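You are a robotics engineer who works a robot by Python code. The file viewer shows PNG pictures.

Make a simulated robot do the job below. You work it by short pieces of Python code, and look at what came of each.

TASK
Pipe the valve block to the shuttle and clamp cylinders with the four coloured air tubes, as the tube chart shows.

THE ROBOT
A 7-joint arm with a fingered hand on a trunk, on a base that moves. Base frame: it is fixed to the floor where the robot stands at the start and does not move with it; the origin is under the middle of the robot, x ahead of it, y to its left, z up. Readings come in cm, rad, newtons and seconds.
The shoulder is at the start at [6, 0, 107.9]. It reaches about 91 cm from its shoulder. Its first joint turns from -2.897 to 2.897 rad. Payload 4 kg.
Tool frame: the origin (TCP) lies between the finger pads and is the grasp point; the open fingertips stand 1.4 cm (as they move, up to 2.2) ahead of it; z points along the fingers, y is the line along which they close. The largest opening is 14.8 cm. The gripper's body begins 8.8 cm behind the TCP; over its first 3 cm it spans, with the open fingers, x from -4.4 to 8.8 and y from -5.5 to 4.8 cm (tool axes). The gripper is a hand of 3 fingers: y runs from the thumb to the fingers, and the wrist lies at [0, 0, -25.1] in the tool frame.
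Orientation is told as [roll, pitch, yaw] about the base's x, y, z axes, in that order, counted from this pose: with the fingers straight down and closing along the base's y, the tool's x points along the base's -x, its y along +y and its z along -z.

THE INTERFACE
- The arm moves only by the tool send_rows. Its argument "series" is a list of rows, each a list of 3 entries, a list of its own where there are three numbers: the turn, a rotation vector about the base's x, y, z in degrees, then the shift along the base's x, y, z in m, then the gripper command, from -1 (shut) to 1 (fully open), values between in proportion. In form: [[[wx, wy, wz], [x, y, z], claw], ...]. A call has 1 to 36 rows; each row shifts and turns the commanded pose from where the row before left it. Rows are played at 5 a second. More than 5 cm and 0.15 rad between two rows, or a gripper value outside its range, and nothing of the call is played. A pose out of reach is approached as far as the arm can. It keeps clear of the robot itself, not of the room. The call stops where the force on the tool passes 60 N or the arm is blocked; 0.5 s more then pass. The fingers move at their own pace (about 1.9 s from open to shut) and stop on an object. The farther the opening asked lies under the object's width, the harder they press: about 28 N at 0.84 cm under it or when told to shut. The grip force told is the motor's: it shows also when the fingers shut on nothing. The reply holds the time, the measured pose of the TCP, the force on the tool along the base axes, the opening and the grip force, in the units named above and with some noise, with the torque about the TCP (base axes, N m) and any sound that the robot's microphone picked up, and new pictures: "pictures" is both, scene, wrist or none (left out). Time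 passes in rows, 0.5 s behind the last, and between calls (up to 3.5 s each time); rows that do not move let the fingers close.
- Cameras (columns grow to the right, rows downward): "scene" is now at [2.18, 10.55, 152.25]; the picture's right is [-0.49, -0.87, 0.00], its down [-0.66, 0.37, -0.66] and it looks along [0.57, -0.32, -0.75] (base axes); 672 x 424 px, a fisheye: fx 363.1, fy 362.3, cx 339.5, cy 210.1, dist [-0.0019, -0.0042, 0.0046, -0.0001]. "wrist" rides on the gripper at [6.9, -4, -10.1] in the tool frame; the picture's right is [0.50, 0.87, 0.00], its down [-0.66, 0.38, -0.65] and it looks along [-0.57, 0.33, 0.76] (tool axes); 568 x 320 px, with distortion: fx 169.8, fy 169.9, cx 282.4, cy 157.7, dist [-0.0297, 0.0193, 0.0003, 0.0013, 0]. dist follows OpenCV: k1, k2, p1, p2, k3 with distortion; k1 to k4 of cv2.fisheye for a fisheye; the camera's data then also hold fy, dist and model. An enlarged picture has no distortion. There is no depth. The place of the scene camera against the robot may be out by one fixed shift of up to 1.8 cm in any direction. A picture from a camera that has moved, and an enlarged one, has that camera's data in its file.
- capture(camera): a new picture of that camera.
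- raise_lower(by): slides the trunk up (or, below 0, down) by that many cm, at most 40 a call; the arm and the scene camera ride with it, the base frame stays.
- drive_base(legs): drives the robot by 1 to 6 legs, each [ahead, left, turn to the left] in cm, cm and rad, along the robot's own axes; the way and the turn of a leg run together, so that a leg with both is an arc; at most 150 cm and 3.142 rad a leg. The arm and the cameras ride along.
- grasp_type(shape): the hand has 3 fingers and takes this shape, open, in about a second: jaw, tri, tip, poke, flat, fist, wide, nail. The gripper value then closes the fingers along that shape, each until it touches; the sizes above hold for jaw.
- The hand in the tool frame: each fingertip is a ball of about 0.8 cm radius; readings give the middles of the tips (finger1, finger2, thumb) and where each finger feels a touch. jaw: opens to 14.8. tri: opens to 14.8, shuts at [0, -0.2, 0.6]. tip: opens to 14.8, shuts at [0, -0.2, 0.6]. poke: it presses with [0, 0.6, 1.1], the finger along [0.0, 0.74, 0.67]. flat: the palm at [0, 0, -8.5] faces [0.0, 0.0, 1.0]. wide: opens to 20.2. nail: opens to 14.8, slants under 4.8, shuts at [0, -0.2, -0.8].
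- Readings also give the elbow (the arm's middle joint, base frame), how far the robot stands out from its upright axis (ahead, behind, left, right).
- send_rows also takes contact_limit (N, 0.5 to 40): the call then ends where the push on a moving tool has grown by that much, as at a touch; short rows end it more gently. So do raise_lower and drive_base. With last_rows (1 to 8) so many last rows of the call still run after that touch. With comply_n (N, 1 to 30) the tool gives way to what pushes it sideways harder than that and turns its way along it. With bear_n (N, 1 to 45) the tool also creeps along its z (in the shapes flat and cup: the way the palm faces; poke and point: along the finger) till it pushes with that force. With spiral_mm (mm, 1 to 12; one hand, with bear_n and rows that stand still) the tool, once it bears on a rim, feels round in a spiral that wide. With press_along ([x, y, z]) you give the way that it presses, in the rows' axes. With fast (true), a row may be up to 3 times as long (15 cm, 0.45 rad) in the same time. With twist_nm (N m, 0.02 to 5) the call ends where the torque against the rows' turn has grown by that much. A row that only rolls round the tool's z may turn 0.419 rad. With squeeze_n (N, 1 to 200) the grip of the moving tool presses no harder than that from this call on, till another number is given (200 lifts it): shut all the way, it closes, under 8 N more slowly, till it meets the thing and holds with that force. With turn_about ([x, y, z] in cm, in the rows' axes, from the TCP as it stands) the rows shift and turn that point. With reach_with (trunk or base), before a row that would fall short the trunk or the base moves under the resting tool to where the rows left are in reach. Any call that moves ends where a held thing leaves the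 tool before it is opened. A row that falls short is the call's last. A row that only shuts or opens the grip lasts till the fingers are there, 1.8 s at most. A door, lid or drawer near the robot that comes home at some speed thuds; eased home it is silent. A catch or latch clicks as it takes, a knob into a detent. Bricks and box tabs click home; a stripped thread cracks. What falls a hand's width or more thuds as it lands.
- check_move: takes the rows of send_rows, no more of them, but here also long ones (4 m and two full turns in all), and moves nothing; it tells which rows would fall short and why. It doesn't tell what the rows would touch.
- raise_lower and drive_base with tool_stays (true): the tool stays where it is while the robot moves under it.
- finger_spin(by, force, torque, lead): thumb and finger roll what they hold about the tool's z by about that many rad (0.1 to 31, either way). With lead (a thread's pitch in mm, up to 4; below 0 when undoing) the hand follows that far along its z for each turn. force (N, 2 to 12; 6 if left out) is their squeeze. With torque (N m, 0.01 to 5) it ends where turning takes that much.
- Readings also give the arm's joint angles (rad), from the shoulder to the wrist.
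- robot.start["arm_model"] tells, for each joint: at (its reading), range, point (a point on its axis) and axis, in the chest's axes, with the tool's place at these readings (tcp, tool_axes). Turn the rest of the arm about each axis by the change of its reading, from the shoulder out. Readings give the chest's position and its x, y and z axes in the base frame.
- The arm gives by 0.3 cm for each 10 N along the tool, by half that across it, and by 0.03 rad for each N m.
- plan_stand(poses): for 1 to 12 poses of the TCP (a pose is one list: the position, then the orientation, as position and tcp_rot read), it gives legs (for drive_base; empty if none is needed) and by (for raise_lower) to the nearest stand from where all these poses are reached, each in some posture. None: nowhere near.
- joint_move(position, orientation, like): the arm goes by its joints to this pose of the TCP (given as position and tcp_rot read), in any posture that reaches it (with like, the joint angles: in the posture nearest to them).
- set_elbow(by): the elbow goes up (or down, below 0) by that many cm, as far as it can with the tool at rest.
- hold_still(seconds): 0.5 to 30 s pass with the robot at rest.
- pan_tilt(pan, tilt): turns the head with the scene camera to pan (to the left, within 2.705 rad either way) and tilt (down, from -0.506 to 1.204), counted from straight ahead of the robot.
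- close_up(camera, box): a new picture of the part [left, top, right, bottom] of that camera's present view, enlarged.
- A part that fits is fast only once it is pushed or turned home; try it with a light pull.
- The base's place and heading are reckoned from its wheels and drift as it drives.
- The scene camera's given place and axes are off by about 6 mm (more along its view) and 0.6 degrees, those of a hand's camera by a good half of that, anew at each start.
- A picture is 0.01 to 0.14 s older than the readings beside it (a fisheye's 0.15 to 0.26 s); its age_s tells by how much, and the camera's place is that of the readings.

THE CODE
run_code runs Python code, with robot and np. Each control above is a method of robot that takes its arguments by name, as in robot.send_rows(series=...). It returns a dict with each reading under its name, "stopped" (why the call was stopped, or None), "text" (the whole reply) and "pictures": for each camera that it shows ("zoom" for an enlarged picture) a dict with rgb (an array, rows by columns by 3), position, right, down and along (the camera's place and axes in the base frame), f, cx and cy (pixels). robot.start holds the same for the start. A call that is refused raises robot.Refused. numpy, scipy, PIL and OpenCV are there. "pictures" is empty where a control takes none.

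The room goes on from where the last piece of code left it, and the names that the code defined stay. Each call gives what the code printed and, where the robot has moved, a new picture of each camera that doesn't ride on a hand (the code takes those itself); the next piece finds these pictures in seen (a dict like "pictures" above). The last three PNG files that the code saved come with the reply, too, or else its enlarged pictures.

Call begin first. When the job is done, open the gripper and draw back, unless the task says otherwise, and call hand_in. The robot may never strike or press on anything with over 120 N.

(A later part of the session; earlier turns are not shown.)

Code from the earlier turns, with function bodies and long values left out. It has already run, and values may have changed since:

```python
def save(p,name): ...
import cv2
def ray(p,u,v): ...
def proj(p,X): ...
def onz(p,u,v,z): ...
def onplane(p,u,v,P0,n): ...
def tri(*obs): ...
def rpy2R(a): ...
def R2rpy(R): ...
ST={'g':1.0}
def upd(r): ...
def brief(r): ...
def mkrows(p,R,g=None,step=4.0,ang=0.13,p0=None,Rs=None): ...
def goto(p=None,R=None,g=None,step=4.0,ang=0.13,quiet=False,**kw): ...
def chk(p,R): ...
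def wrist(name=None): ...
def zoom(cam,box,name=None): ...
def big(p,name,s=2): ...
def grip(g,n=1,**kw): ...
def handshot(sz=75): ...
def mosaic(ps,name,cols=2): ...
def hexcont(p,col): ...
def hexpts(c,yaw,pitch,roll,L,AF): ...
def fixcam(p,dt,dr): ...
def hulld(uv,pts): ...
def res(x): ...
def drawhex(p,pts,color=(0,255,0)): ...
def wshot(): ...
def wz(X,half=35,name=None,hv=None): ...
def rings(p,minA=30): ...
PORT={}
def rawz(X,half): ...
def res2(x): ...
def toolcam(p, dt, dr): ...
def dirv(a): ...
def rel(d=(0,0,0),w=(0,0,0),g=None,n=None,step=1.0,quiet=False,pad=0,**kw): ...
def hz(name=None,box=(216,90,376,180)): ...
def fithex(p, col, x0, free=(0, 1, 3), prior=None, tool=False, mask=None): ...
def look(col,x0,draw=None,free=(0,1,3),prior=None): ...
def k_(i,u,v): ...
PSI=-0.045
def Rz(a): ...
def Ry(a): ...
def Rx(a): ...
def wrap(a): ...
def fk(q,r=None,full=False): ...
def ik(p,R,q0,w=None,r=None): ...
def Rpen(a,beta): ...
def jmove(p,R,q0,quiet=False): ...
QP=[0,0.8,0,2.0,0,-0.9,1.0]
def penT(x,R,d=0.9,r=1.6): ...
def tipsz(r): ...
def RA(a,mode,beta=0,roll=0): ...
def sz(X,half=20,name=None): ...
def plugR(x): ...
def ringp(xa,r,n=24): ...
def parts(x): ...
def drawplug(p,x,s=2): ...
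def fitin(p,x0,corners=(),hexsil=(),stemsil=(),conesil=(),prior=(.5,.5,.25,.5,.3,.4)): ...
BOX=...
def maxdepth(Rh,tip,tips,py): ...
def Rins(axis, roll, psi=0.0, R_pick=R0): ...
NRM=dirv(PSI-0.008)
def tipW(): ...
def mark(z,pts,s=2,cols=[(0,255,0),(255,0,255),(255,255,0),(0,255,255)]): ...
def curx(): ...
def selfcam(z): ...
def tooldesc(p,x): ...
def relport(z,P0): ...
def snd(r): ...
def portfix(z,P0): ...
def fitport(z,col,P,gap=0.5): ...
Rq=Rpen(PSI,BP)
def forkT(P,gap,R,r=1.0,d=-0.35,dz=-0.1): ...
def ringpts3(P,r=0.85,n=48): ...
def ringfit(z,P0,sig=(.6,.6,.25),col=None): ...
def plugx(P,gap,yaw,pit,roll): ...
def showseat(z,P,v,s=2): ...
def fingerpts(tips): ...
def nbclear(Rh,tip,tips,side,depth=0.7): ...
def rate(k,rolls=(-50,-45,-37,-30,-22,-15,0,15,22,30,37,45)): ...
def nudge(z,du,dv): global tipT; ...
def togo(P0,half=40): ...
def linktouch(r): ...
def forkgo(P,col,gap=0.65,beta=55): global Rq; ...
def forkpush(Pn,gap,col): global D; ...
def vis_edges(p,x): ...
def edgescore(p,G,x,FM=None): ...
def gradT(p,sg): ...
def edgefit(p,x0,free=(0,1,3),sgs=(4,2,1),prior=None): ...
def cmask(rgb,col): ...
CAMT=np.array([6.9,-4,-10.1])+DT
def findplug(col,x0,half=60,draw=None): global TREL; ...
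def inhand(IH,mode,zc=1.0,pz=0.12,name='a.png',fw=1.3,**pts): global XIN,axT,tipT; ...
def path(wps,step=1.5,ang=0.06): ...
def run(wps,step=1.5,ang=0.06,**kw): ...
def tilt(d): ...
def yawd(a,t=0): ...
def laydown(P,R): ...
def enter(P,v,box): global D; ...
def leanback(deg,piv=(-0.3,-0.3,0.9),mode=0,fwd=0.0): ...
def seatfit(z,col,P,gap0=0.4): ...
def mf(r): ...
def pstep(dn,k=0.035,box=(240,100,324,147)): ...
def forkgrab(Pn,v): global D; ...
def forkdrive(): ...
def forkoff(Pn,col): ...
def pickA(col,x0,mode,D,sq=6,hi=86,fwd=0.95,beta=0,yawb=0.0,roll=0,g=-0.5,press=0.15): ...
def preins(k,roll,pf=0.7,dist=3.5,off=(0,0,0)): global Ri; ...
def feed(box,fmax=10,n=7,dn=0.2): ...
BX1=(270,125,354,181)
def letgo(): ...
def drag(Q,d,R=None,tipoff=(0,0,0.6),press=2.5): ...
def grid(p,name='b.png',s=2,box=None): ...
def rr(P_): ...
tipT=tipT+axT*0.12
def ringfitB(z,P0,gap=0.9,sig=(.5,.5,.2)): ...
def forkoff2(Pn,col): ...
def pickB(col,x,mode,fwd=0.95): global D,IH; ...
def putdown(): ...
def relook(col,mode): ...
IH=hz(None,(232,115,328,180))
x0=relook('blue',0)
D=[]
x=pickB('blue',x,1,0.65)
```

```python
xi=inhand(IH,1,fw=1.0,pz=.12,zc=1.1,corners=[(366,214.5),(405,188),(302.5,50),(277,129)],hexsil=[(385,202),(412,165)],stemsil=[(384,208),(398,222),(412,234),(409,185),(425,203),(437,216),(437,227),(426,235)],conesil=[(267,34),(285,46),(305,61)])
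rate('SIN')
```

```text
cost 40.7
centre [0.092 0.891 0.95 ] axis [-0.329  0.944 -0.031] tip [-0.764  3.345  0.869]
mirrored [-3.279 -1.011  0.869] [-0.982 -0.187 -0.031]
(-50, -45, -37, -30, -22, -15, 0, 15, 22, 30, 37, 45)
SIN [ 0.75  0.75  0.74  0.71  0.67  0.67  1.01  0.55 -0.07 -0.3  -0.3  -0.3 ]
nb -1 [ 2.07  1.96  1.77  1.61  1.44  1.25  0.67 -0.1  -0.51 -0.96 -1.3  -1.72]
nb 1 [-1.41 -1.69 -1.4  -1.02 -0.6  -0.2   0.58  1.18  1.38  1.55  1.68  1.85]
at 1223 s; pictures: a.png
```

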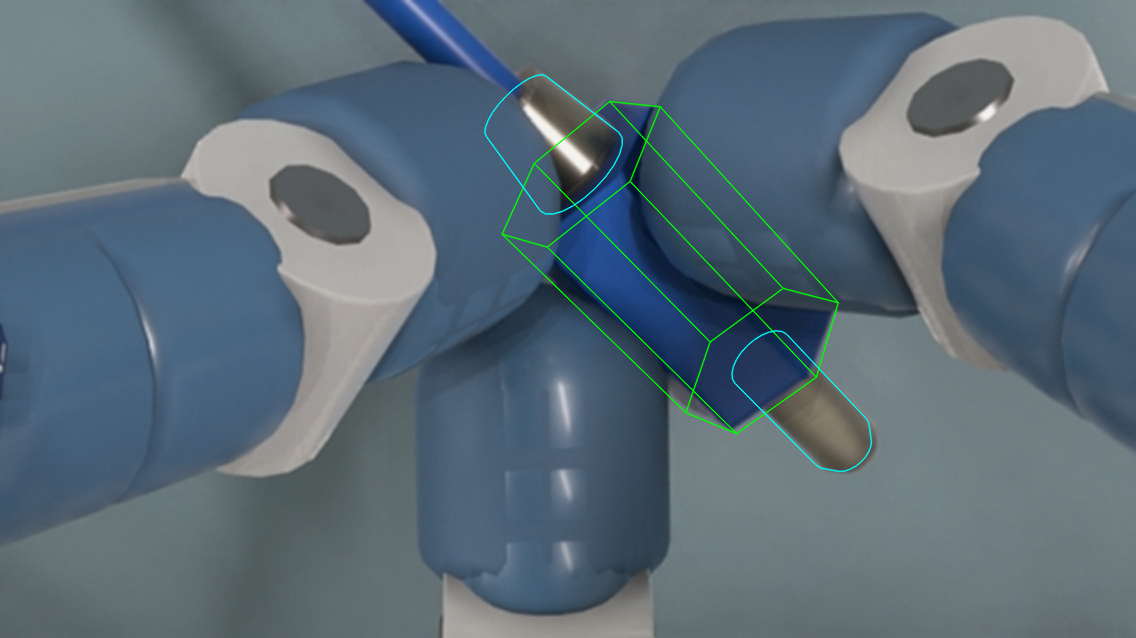

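```python
xi=inhand(IH,1,fw=1.0,pz=.12,zc=1.1,corners=[(366.5,215.5),(406,189),(302.5,50)],hexsil=[(385,203),(413,165),(345,205)],stemsil=[(384,208),(398,222),(412,234),(409,185),(425,203),(437,216),(437,227),(426,235)],conesil=[(267,34),(285,46),(305,61)])
rate('SIN',(-37,-30,-22,-15,-10,-5,0,5,10,15))
```

```text
cost 7.7
centre [0.084 0.879 0.989] axis [-0.31   0.947 -0.081] tip [-0.722  3.342  0.778]
mirrored [-3.255 -1.046  0.778] [-0.975 -0.205 -0.081]
(-37, -30, -22, -15, -10, -5, 0, 5, 10, 15)
SIN [0.66 0.63 0.59 0.59 0.65 0.77 0.93 0.82 0.62 0.38]
nb -1 [ 1.82  1.66  1.49  1.28  1.11  0.91  0.69  0.45  0.18 -0.09]
nb 1 [-1.37 -1.02 -0.59 -0.18  0.09  0.36  0.6   0.82  1.03  1.2 ]
at 1223 s; pictures: a.png
```

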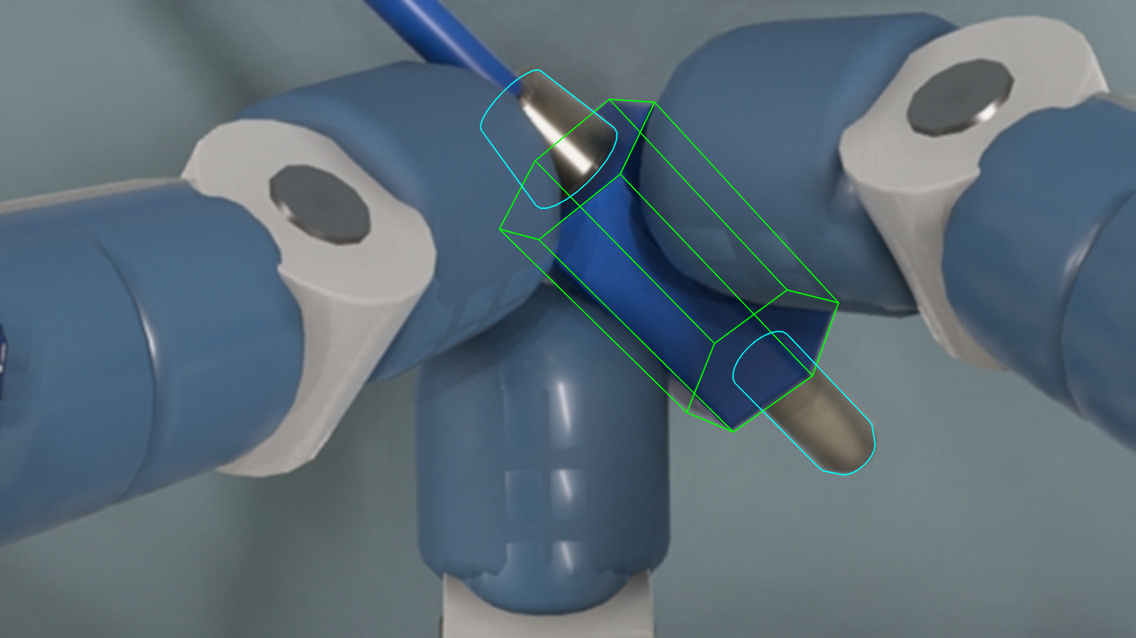

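```python
dr_=tipT-CAMT; tipT=tipT+0.2*dr_/np.linalg.norm(dr_); print(tipT)
z=preins('SIN',0,pf=0.5)
P,v,im=togo(PORT['SIN'])
rel(v-NRM*1.1,step=0.4,pad=2,contact_limit=2.5)
P,v,im2=togo(P)
mosaic([cv2.resize(d_,(568*2,640)) for d_ in [im2]],'b.png',1)
```

```text
[-0.817  3.441  0.923]
t 1225.4 pos [67.92, 57.34, 85.11] rot [-0.038, 0.009, -1.307] F [-0.1, 0.0, 0.0] T [-0.01, 0.02, 0.01] w 1.34 ff 6.3 stop None {'touch': [[0.78, 0.64, 0.8], [-0.64, 0.51, 1.23], [0.11, -0.62, 0.84]]}
[-0.431, 0.977, -0.216, 1.395, 0.257, 0.836, -0.159] [[1.35, 0.74, 0.57], [-0.97, 0.29, 0.41], [0.01, -1.07, 0.45]]
[309.897 212.456  80.438  61.124] [74.904 56.934 84.458]
[503.407 180.885 257.979 152.345] [67.276 61.762 91.808]
port [75.062 56.862 84.308] e 0.89 to go (n,lat,up) [ 3.684 -0.411  0.251]
t 1228.8 pos [70.52, 56.91, 85.22] rot [-0.039, 0.008, -1.304] F [-0.7, 0.0, -0.2] T [0.01, -0.02, 0.03] w 1.33 ff 6.2 stop None {'touch': [[0.65, 0.8, 0.8], [-0.63, 0.6, 1.14], [0.13, -0.49, 0.61]]}
port [75.095 56.912 84.052] e 0.55 to go (n,lat,up) [ 1.085 -0.058 -0.105]
at 1229 s; pictures: scene, a.png, b.png
```

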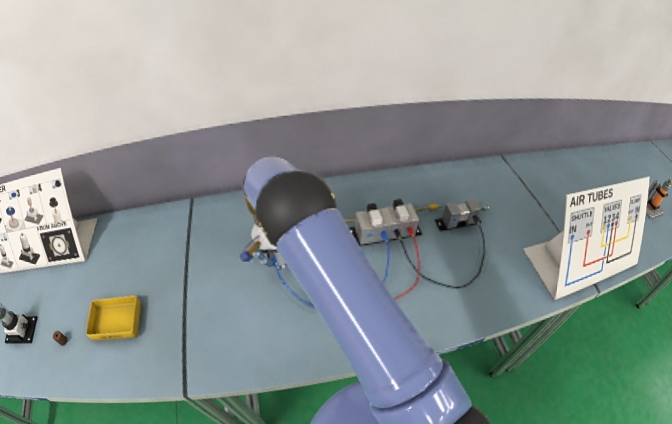

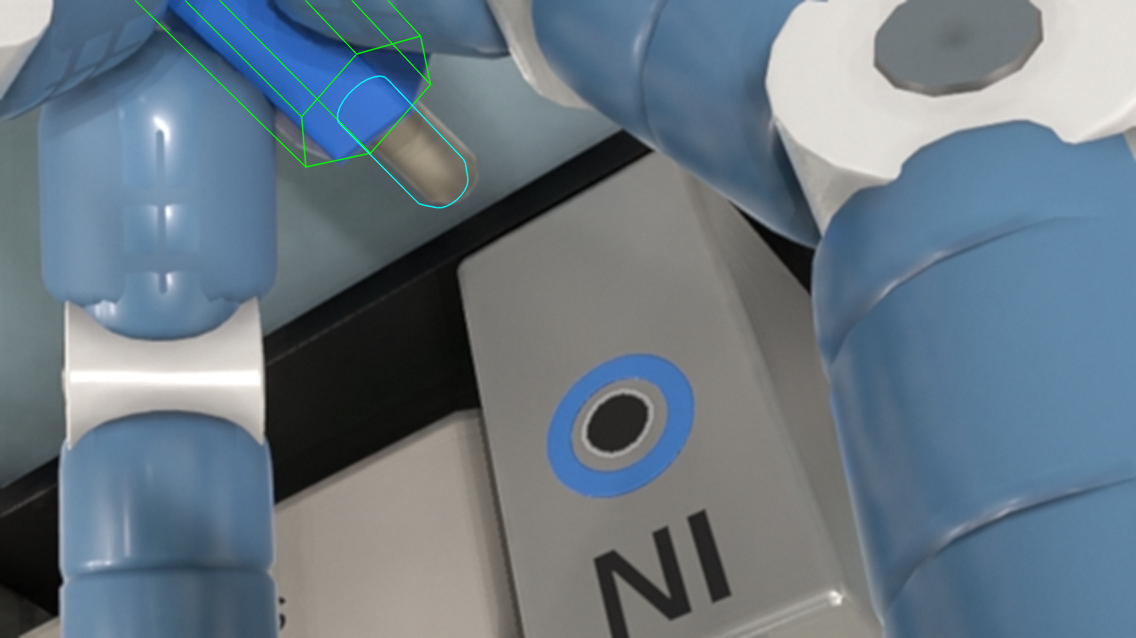

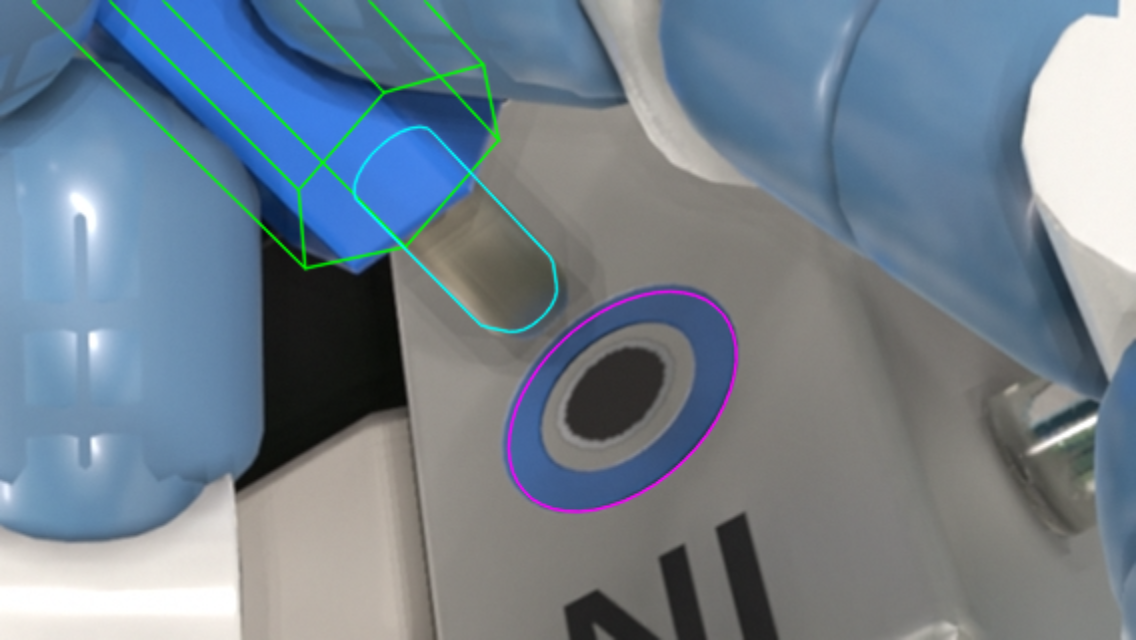

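```python
z=wz(P-NRM*0.7,40); nudge(z,3.5,1.5)
P,v,im=togo(P+[0,0,0.1])
rel(v-NRM*0.45,step=0.3,pad=2,contact_limit=2.5,quiet=True)
P,v,im=togo(P)
r=rel(v-NRM*(v@NRM),pad=1,quiet=True)
z1=wz(P-NRM*0.5,24)
r=rel(NRM*(v@NRM+0.3),step=0.1,pad=2,contact_limit=2.0)
r=rel(pad=3,quiet=True); print(r['position'],r['mean force'])
z=wz(P-NRM*0.5,24); grid(z); mosaic([im,z1['rgb']],'a.png') if im.shape==z1['rgb'].shape else None
```

```text
port [75.095 56.911 84.053] e 0.47 to go (n,lat,up) [ 1.044 -0.082 -0.114]
port [75.052 56.739 84.122] e 0.52 to go (n,lat,up) [ 0.418 -0.017  0.034]
t 1233.7 pos [71.64, 56.64, 85.02] rot [-0.039, 0.008, -1.304] F [-1.3, 0.3, 0.9] T [0.02, 0.02, 0.01] w 1.27 ff 6.6 stop stopped in row 10: the force on the tool changed by as much as was asked; the commanded pose now lies on the row's line, as far along as the tool got {'touch': [[0.71, 0.72, 0.79], [-0.58, 0.57, 1.18], [0.15, -0.4, 0.62]]}
[71.64, 56.64, 85.01] [-1.24, -0.23, 0.23]
at 1235 s; pictures: scene, b.png, a.png
```

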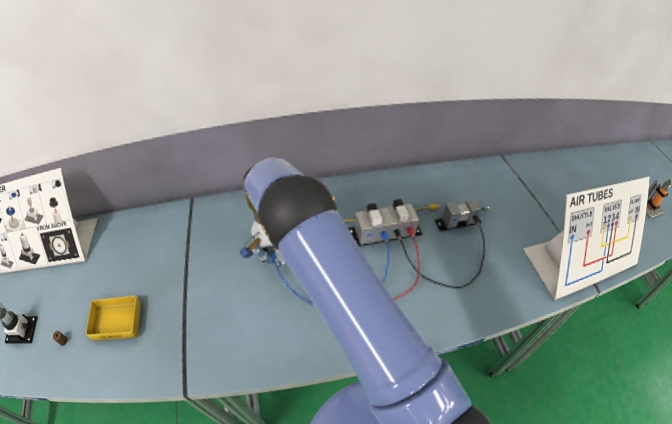

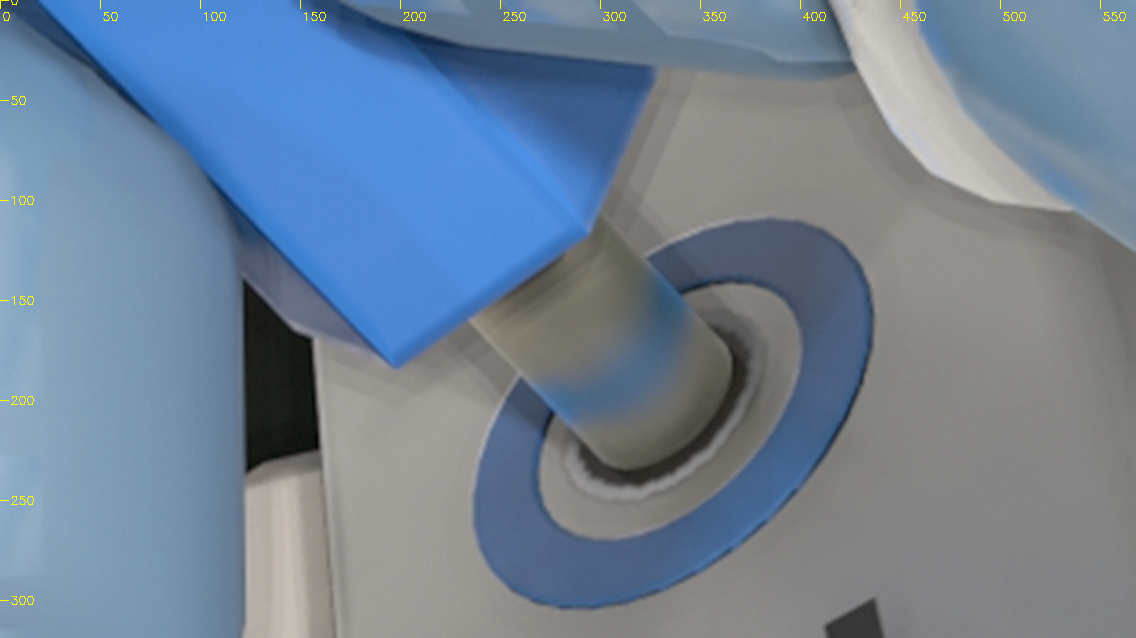

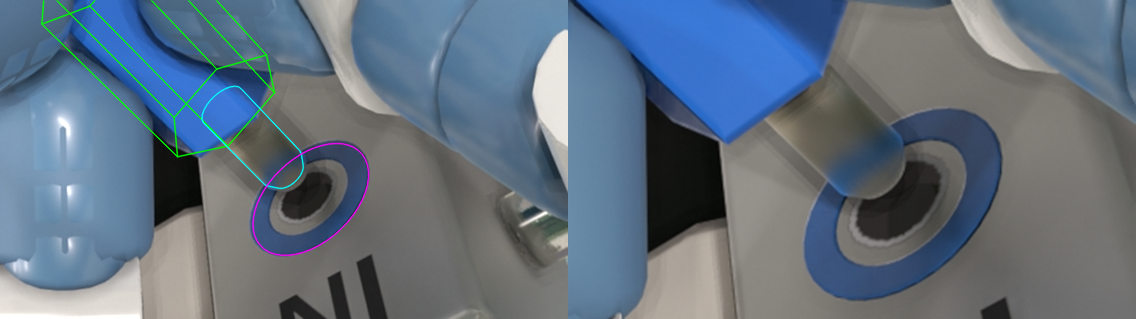

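```python
D=[]
r=feed(BX1,fmax=6.5,n=5,dn=0.17)
mosaic([cv2.resize(d_,(378,252)) for d_ in D],'a.png',3)
z=wz(P-NRM*0.5,24); grid(z)
```

```text
[71.81, 56.53, 85.17] [-3.24, -0.29, -0.39] [[1.28, 0.67, 0.62], [-0.96, 0.25, 0.44], [0.07, -1.1, 0.36]] 6.3 [] None
    [[0.81, 0.65, 0.79], [-0.62, 0.56, 1.2], [0.1, -0.49, 0.61]]
[71.84, 56.72, 85.05] [-4.88, -0.32, -0.22] [[1.28, 0.67, 0.62], [-0.96, 0.25, 0.44], [0.07, -1.1, 0.36]] 6.5 [] None
    [[0.8, 0.53, 0.79], [-0.58, 0.4, 1.25], [0.04, -0.56, 0.54]]
[71.87, 56.69, 85.0] [-5.83, -0.42, 0.38] [[1.22, 0.61, 0.59], [-0.96, 0.25, 0.44], [0.01, -1.18, 0.45]] 5.7 [] None
    [[0.82, 0.47, 0.81], [-0.66, 0.45, 1.18], [0.09, -0.54, 0.77]]
[72.03, 56.61, 85.07] [-7.51, 0.11, 0.28] [[1.22, 0.61, 0.59], [-0.96, 0.15, 0.25], [0.01, -1.18, 0.45]] 5.8 [] None
    [[0.82, 0.52, 0.83], [-0.46, 0.34, 1.18], [0.18, -0.73, 0.7]]
at 1240 s; pictures: scene, a.png, b.png
```

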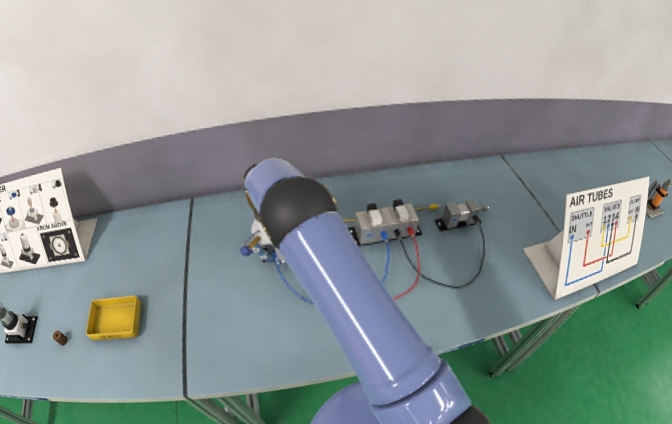

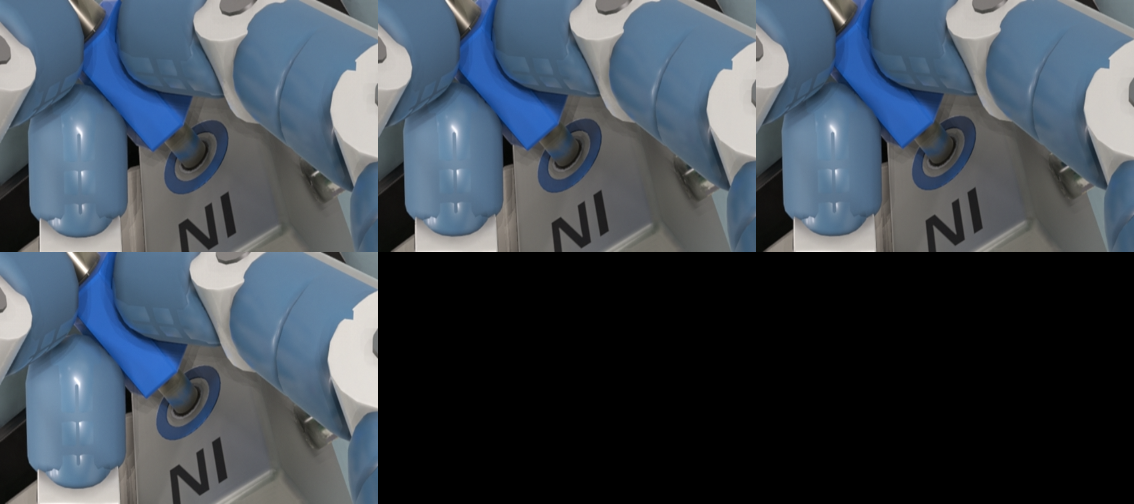

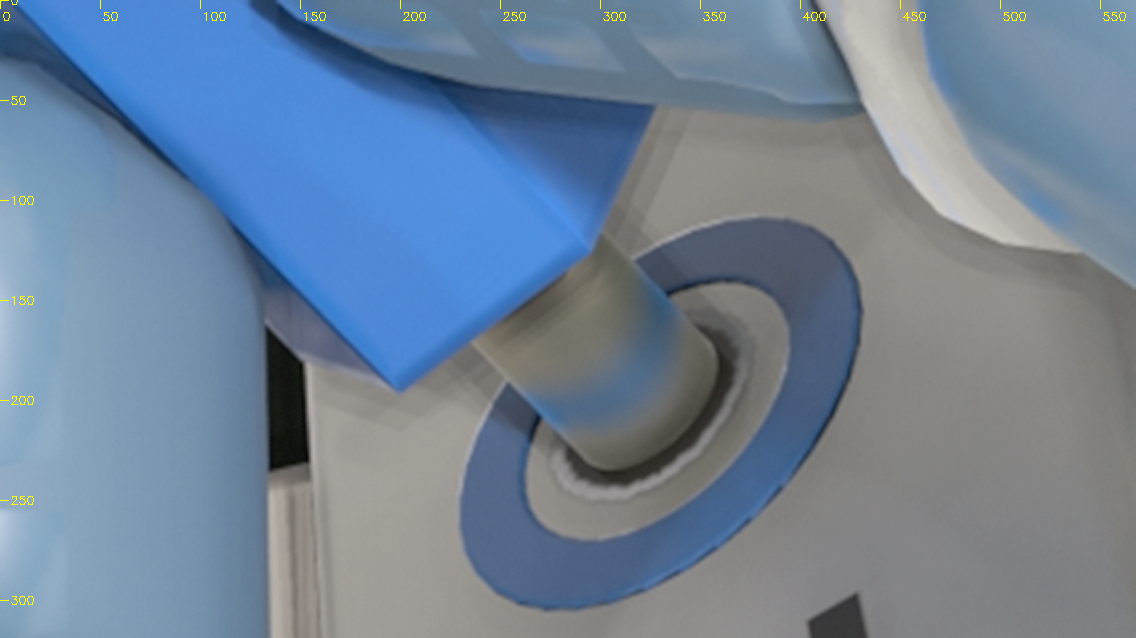

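```python
D=[]
for dv in ([0,0,0.12],NRM*0.15+np.array([0,0,0.05])):
    r=rel(dv,step=0.06,pad=4,quiet=True); print(r['position'],r['mean force'],r['fingertips'],r['touch'])
    D.append(wz(P-NRM*0.5,24)['rgb'])
D.append(cv2.resize(hz(None,(246,115,342,169))['rgb'],D[0].shape[1::-1]))
mosaic(D,'b.png')
```

```text
[72.03, 56.67, 85.24] [-7.26, -0.16, -0.09] [[1.22, 0.61, 0.59], [-0.96, 0.15, 0.25], [0.01, -1.18, 0.45]] [[0.78, 0.48, 0.75], [-0.61, 0.45, 1.19], [0.18, -0.89, 0.81]]
[72.2, 56.6, 85.18] [-8.53, 0.79, 0.76] [[1.22, 0.61, 0.59], [-1.05, 0.18, 0.39], [0.01, -1.18, 0.45]] [[0.74, 0.49, 0.77], [-0.52, 0.39, 1.26], [0.26, -0.99, 0.94]]
at 1243 s; pictures: scene, b.png
```

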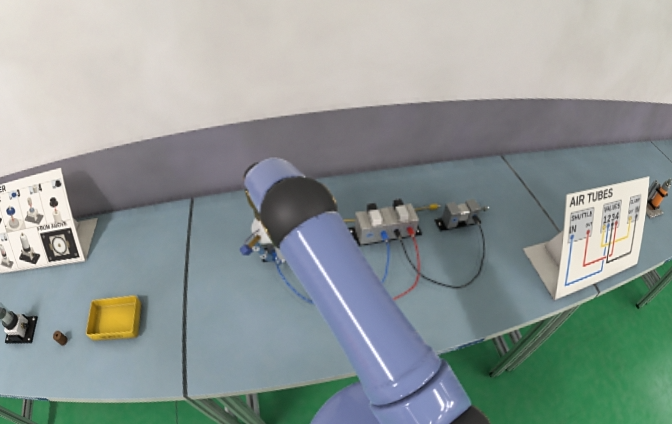

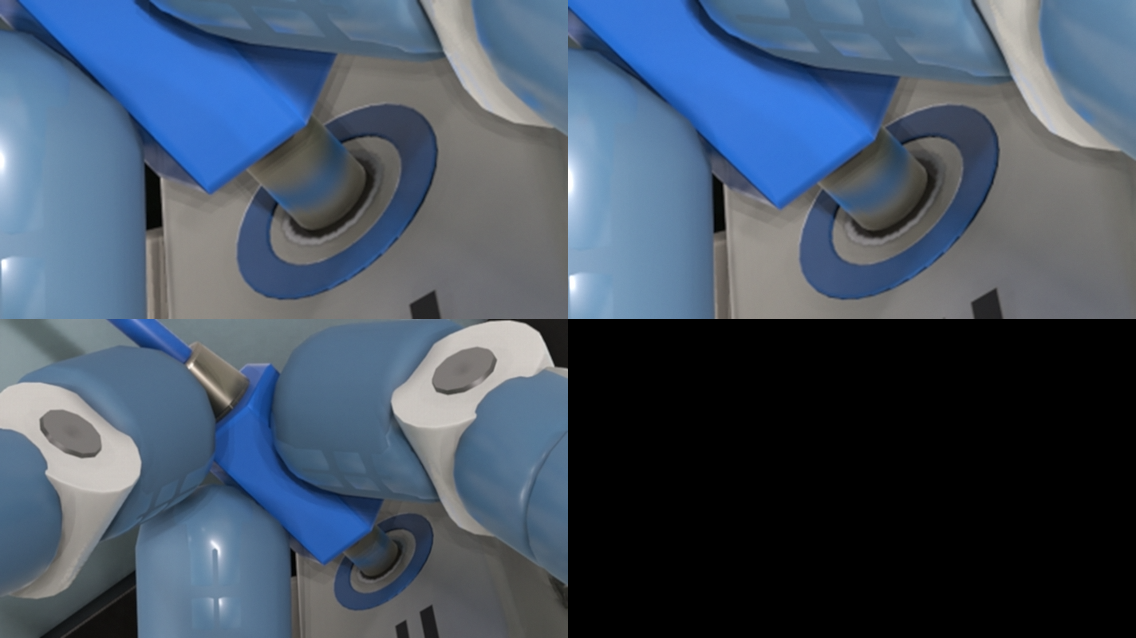

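```python
D=[]
r=pstep(0.15,box=BX1); print(r['touch'])
z1=wz(P-NRM*0.5,24)
letgo()
def forkgoB(P,col,gap=0.65,beta=55):
    global Rq
    D=[]; rf=(lambda q,P_,g_: ringfitB(q,P_,g_))
    Rq=Rpen(PSI,beta); T=forkT(P,gap,Rq)
    jmove(T+[-4,0,11],Rq,QP,quiet=True)
    goto(T+[-2,0,4],step=2,g=-0.4,quiet=True); rel(pad=2,quiet=True)
    z=wz(P-NRM*1.5,50); q=selfcam(z); Pn,e=rf(q,P,gap); v,e2=seatfit(q,col,Pn,gap); print(Pn,e,v,e2); D.append(showseat(q,Pn,v,1))
    if np.linalg.norm(Pn-P)<0.7:
        T=forkT(Pn,v[0],Rq)
        r=rel(T+[-0.3,0,1.8]-ST['p'],g=-0.55,step=0.8,pad=2,contact_limit=3)
        z=wz(Pn-NRM*1.5,50); q=selfcam(z); Pn,e=rf(q,Pn,v[0]); v,e2=seatfit(q,col,Pn,v[0]); print(Pn,e,v,e2); D.append(showseat(q,Pn,v,1))
    mosaic([cv2.resize(d,(568,320)) for d in D],'a.png')
    return Pn,v
Pn,v=forkgoB(P,'blue',0.8)
```

```text
[72.28, 56.67, 85.26] [-10.24, 0.07, 1.47] [[1.22, 0.61, 0.59], [-1.06, 0.03, 0.37], [0.01, -1.18, 0.45]] 6.5 [] None
[[0.74, 0.45, 0.76], [-2.94, 1.94, -1.12], [0.26, -0.98, 1.01]]
t 1245.8 pos [72.3, 56.54, 85.54] rot [-0.038, 0.008, -1.307] F [-0.6, 0.4, 1.0] T [0.0, 0.02, -0.03] w 1.66 ff 0.0 stop None {'touch': [None, [-3.06, 2.04, -0.77], None]}
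t 1246.9 pos [71.64, 56.7, 86.17] rot [-0.036, 0.01, -1.306] F [0.1, -0.3, 0.1] T [-0.01, 0.01, -0.05] w 2.21 ff 0.1 stop None {}
t 1248.3 pos [71.12, 56.69, 88.38] rot [-0.036, 0.01, -1.306] F [0.7, -0.2, -0.2] T [-0.01, 0.03, -0.01] w 2.23 ff 0.2 stop None {}
[74.909 56.87  84.128] 0.19891783535178495 [ 0.745 -0.005 -0.028 -0.073] 0.29224795149655836
t 1255.5 pos [70.92, 56.9, 86.45] rot [0.619, 0.793, -2.398] F [-0.2, 0.2, 0.1] T [0.02, 0.0, 0.01] w 3.34 ff 0.1 stop None {}
[74.81  56.802 84.119] 0.19994086657021207 [ 0.764 -0.007 -0.027 -0.088] 0.29485847604624443
at 1256 s; pictures: scene, a.png
```

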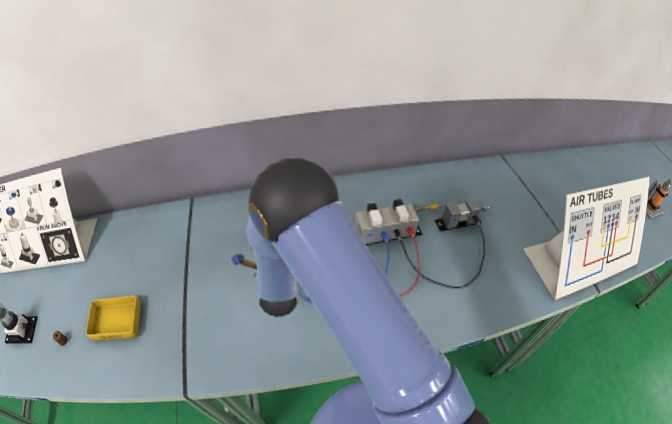

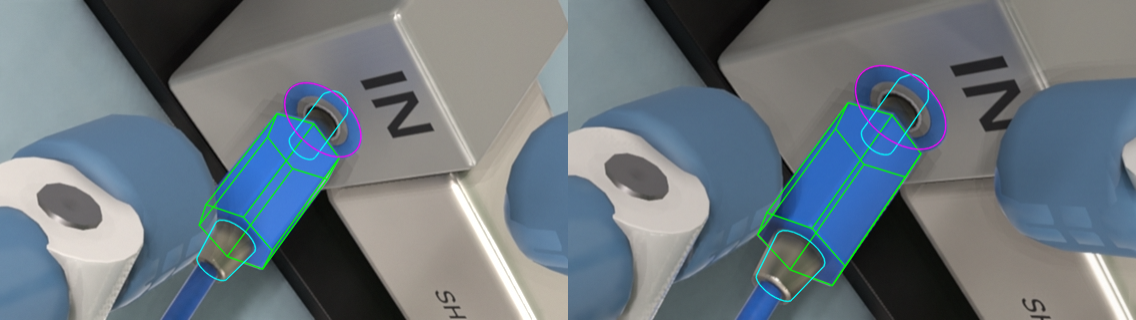

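```python
forkgrab(Pn,v)
ok=forkdrive(); print(ok)
mosaic([cv2.resize(d_,(378,212)) for d_ in D],'a.png',3)
```

```text
off [-0.004 -0.163 -0.094]
t 1257.3 pos [71.18, 56.94, 84.82] rot [0.619, 0.793, -2.398] F [0.0, -0.4, 0.2] T [0.03, 0.0, 0.0] w 3.34 ff 0.0 stop None {}
t 1261.2 pos [71.18, 56.97, 84.88] rot [0.621, 0.796, -2.395] F [-3.8, 0.4, 1.7] T [-0.01, -0.07, 0.01] w 0.87 ff 4.6 stop None {'touch': [[0.77, 0.56, 1.24], [-0.63, 0.28, 0.71], [0.08, -0.7, 0.86]]}
[[1.02, 0.61, 0.57], [-1.04, 0.57, 0.54], [0.06, -1.06, 0.44]] [-3.34, 0.7, 2.09]
t 1262.5 pos [71.11, 57.09, 84.9] rot [0.622, 0.792, -2.399] F [-5.7, 0.7, 1.1] T [0.0, -0.03, -0.02] w 0.86 ff 5.1 stop None {'touch': [[0.75, 0.5, 1.12], [-0.59, 0.3, 0.66], [0.04, -0.64, 0.84]]}
[-4.66, 0.25, 1.04]
[71.16, 57.11, 84.91] [-6.72, 0.55, 1.11] [[1.02, 0.61, 0.57], [-1.04, 0.57, 0.54], [0.06, -1.06, 0.44]] 4.4 [] None
[71.33, 57.18, 84.95] [-12.07, 0.41, 0.52] [[1.09, 0.58, 0.55], [-1.16, 0.4, 0.44], [0.06, -1.06, 0.44]] 4.7 [] None
[71.46, 57.15, 84.9] [-14.02, 0.81, 1.28] [[1.09, 0.58, 0.55], [-1.16, 0.4, 0.44], [0.06, -1.06, 0.44]] 5.2 [] None
[71.74, 57.08, 84.92] [-10.55, 0.6, 1.15] [[1.09, 0.58, 0.55], [-1.16, 0.4, 0.44], [0.06, -1.06, 0.44]] 5.0 ['heard: snap'] None
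[71.75, 57.08, 84.95] [-11.97, -0.21, -1.07] [[1.09, 0.58, 0.55], [-1.16, 0.4, 0.44], [0.06, -1.06, 0.44]] 5.0 [] None
True
at 1269 s; pictures: scene, a.png
```

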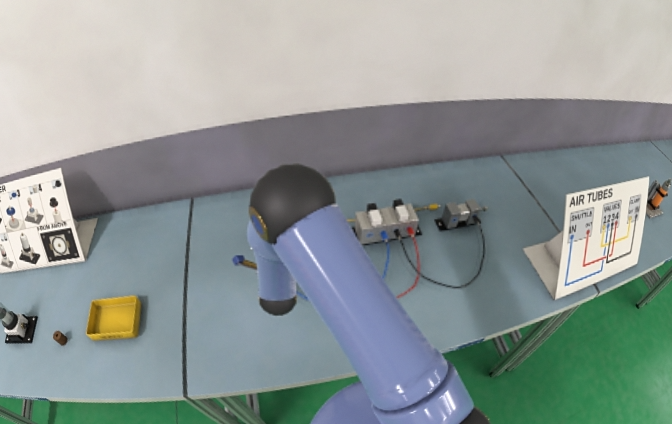

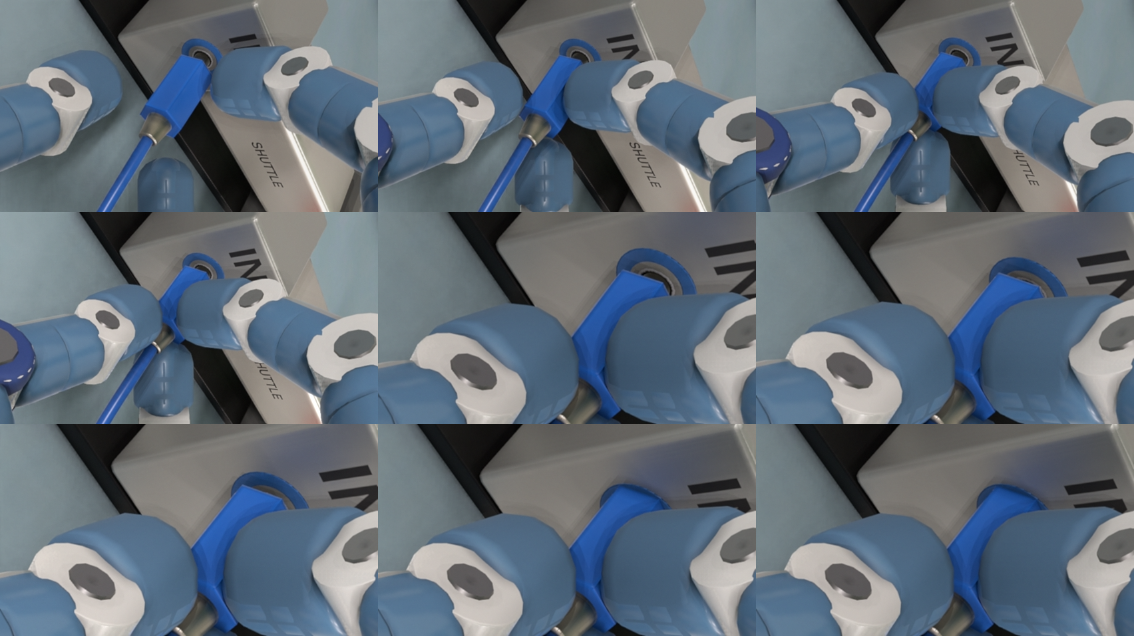

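```python
def forkoff3(Pn):
    F=-mf(ST['r'])@NRM
    pstep(-0.06*F); pstep(-0.3)
    im=D[-1]
    grip(-0.55,3); r=rel([-0.3,0,2.2],step=0.8,pad=2,contact_limit=4,quiet=True)
    z=wz(Pn-NRM*1.2,45)
    mosaic([cv2.resize(d,(568,320)) for d in [im,z['rgb']]],'a.png')
    rel([-3,0,9],step=2,g=-0.4,quiet=True)
forkoff3(Pn)
r=jmove([64,50,104],RA(0,0),[0,0.5,0,1.6,0,1.0,-1.57])
r=upd(robot.drive_base(legs=[[18.0,0.0,0.0]])); print(r['robot x, y, heading'],r['position'],r['stopped'])
w=wshot(); big(w,'b.png')
```

```text
[71.66, 57.13, 84.95] [-0.56, 1.11, -0.42] [[1.07, 0.52, 0.53], [-0.99, 0.43, 0.49], [0.06, -1.06, 0.44]] 4.9 [] None
[71.56, 57.1, 84.97] [2.62, -0.02, 1.33] [[0.9, 0.6, 0.5], [-0.9, 0.54, 0.5], [-0.01, -0.89, 0.49]] 14.3 [] None
t 1279.6 pos [64.05, 49.96, 103.99] rot [0.001, -0.007, 0.003] F [0.1, -0.3, -0.7] T [-0.01, 0.01, -0.01] w 4.44 ff 0.0 stop None {}
[-0.172  0.489  0.002  1.61  -0.001  1.042 -1.418] [-0.155, 0.487, 0.026, 1.613, -0.014, 1.037, -1.41]
[27.06, 42.19, -0.019] [81.58, 49.59, 104.06] None
at 1282 s; pictures: scene, a.png, b.png
```

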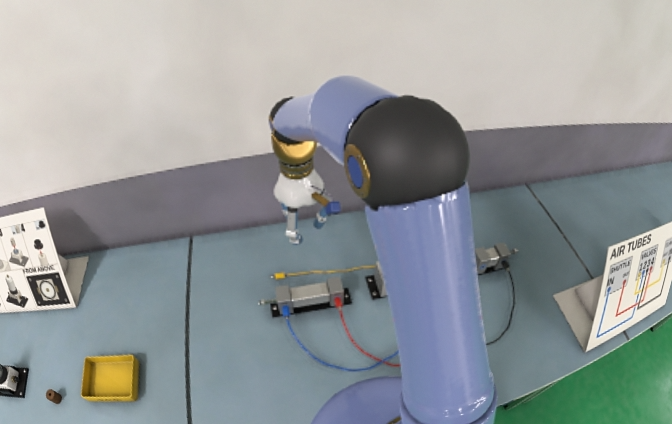

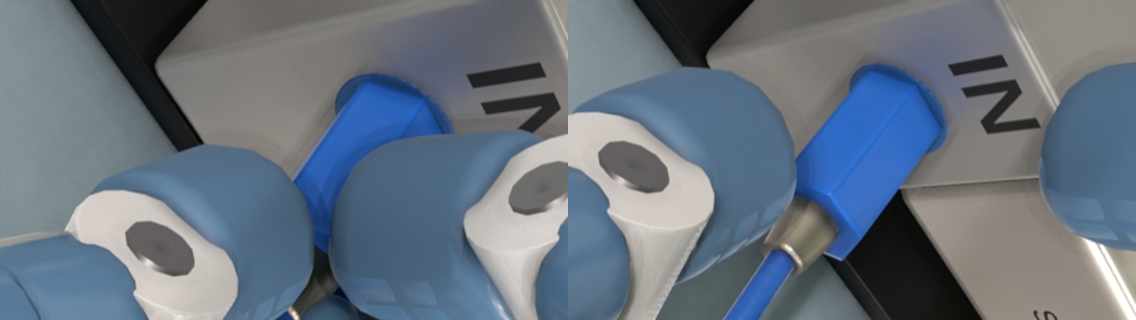

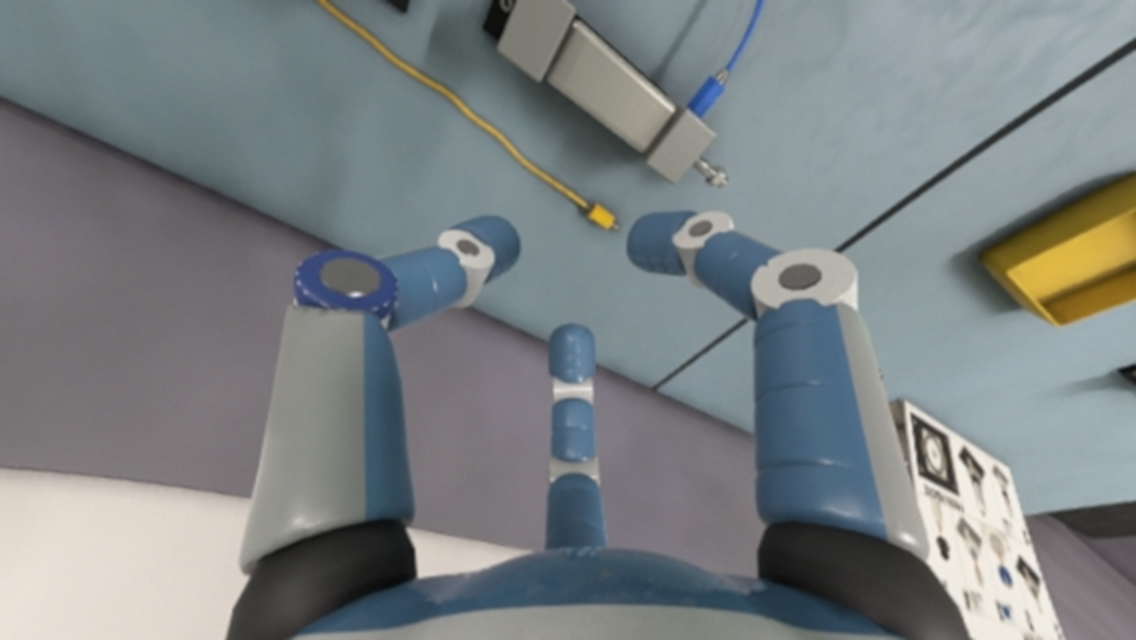

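```python
a_=onz(w,590/2,209/2,80.75); b_=onz(w,612/2,224/2,80.75); c_=(a_+b_)/2; yw=np.arctan2(*(b_-a_)[[1,0]]); print(c_,yw)
print('cap rear top corners',onz(w,647/2,162/2,86.4),onz(w,676/2,183/2,86.4),onz(w,716/2,135/2,86.4))
R1=RA(yw,0); print(R2rpy(R1)); chk([c_[0],c_[1],82],R1)
print(BOX)
```

```text
[86.533 56.557 80.75 ] 1.4930346202176745
cap rear top corners [79.06  55.233 86.4  ] [79.154 58.29  86.4  ] [74.974 58.427 86.4  ]
[0.    0.    1.493]
every row is in reach
fingertips at the last pose, as now bent (base frame): [[84.8, 54.1, 81.3], [85.2, 59.4, 81.3], [89.5, 56.3, 81.3]]
[(0, 6, 17.25, 33.7, -4, 2.9), (0.45, 5, 20.3, 22.75, 0, 5.35), (0.45, 5, 28.05, 30.5, 0, 5.35), (0, 4.5, 43.15, 46.3, -4, 2.9), (0, 4.5, 55.6, 58.8, -4, 2.9), (0.5, 4, 46, 56, -3, 2.4), (0, 4.5, -3.1, 0.25, -4, 2.9), (0, 4.5, 3.8, 7.1, -4, 2.9), (0.5, 4, 0, 4, -3, 2.4)]
at 1282 s; pictures: scene
```

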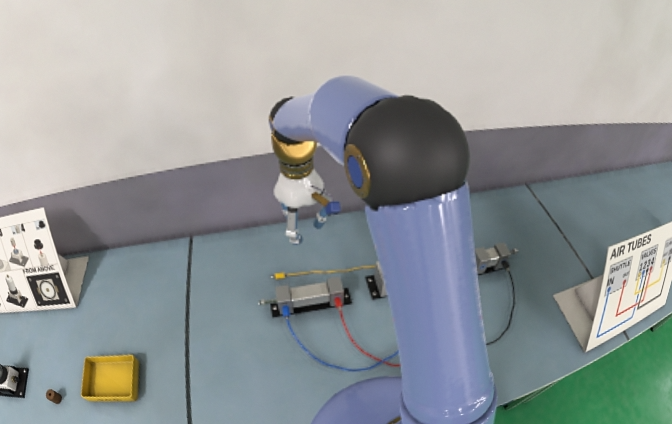

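```python
goto([c_[0],c_[1],96],RA(0.75,0),g=-0.5,quiet=True)
r=goto([c_[0],c_[1],90],R1,g=-0.5,quiet=True); r=rel(pad=2,quiet=True); print(r['joint angles'],r['position'],r['tcp_rot'])
D=[]; x=findplug('yellow',[c_[0],c_[1],80.75,yw,0,0],draw=D); mosaic(D,'a.png',1); big(wshot(),'b.png')
```

```text
[-0.063, 0.901, 0.354, 1.405, -0.354, 0.895, -2.567] [86.51, 56.61, 89.96] [-0.003, -0.004, 1.492]
plug [86.708 56.373 80.75   1.47 ] err 0.60 in tool [ 0.207 -0.206  9.236]
at 1286 s; pictures: scene, a.png, b.png
```

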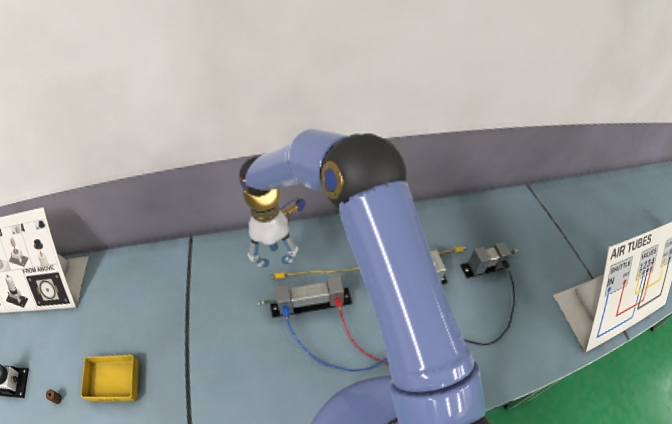

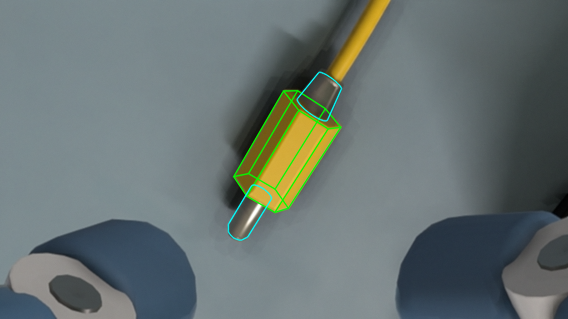

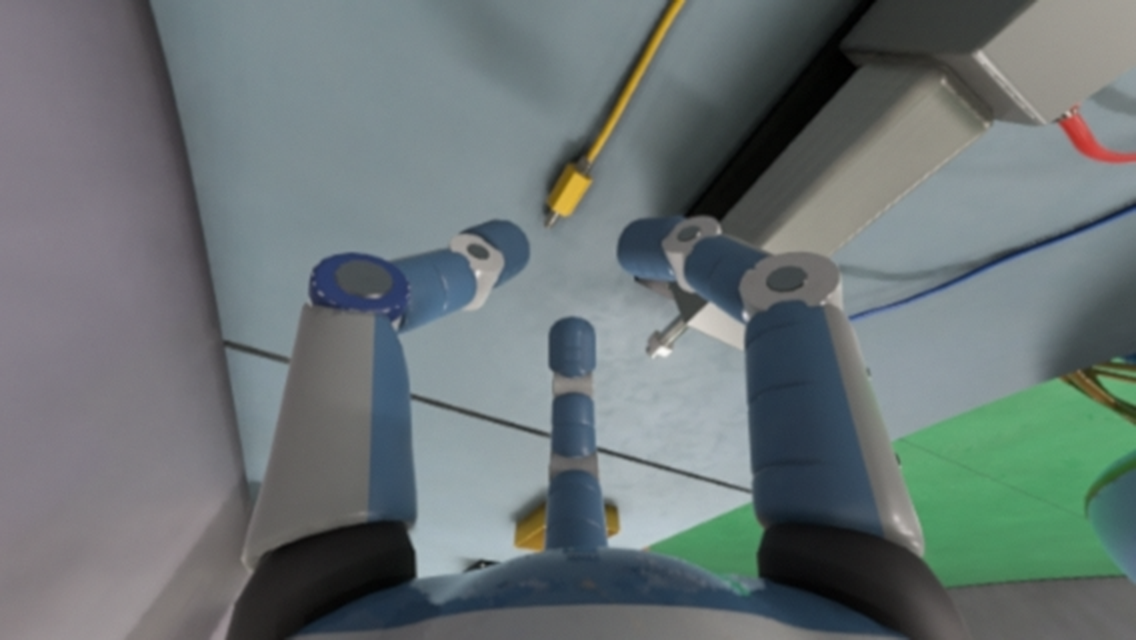

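```python
D=[]
x=pickA('yellow',x,0,D,fwd=0.1,press=0.15,sq=9)
r=rel([0,0,3],step=0.3,pad=6); print(r['fingertips'])
D.append(hz()['rgb'])
mosaic([cv2.resize(d_,(568,320)) for d_ in D],'a.png')
```

```text
plug [86.651 56.318 80.75   1.477] err 0.49 in tool [ 0.064 -0.057  5.373]
plug [86.685 56.356 80.75   1.473] err 1.04 in tool [-0.236 -0.347  2.564]
plug [86.751 56.419 80.75   1.478] err 1.39 in tool [-0.02  -0.451  1.025]
  corr [ 0.043 -0.093  0.   ] fwd now 0.01
plug [86.722 56.405 80.75   1.487] err 1.62 in tool [-0.166 -0.344  1.128]
  corr [-0.05   0.065  0.   ] fwd now 0.16
t 1293.4 pos [86.22, 56.5, 81.62] rot [0.0, 0.006, 1.475] F [0.2, -0.4, 0.9] T [0.03, 0.02, 0.01] w 3.73 ff 0.2 stop stopped in row 6: the force on the tool changed by as much as was asked; the commanded pose now lies on the row's line, as far along as the tool got {'touch': [None, [-2.33, 1.21, 1.55], None]}
t 1297.0 pos [86.23, 56.49, 81.6] rot [-0.001, 0.006, 1.475] F [-0.3, 1.4, 5.0] T [0.01, -0.02, -0.02] w 2.22 ff 5.2 stop None {'touch': [[0.86, 0.3, 0.58], [-0.98, 0.32, 0.69], [0.0, -1.02, 0.88]]}
[[0.92, 0.76, 0.22], [-0.89, 0.82, 0.22], [0.0, -1.77, 0.57]] [81.38 81.37 81.03] [-0.51, 1.27, 5.57]
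t 1300.3 pos [86.15, 56.38, 84.15] rot [0.0, 0.006, 1.475] F [0.2, 0.6, -0.8] T [-0.01, 0.0, -0.02] w 2.16 ff 5.0 stop None {'touch': [[1.05, 0.29, 0.92], [-0.99, 0.18, 0.88], [0.04, -1.14, 0.86]]}
[[0.95, 0.73, 0.27], [-1.0, 0.83, 0.3], [-0.04, -1.55, 0.52]]
at 1300 s; pictures: scene, a.png
```

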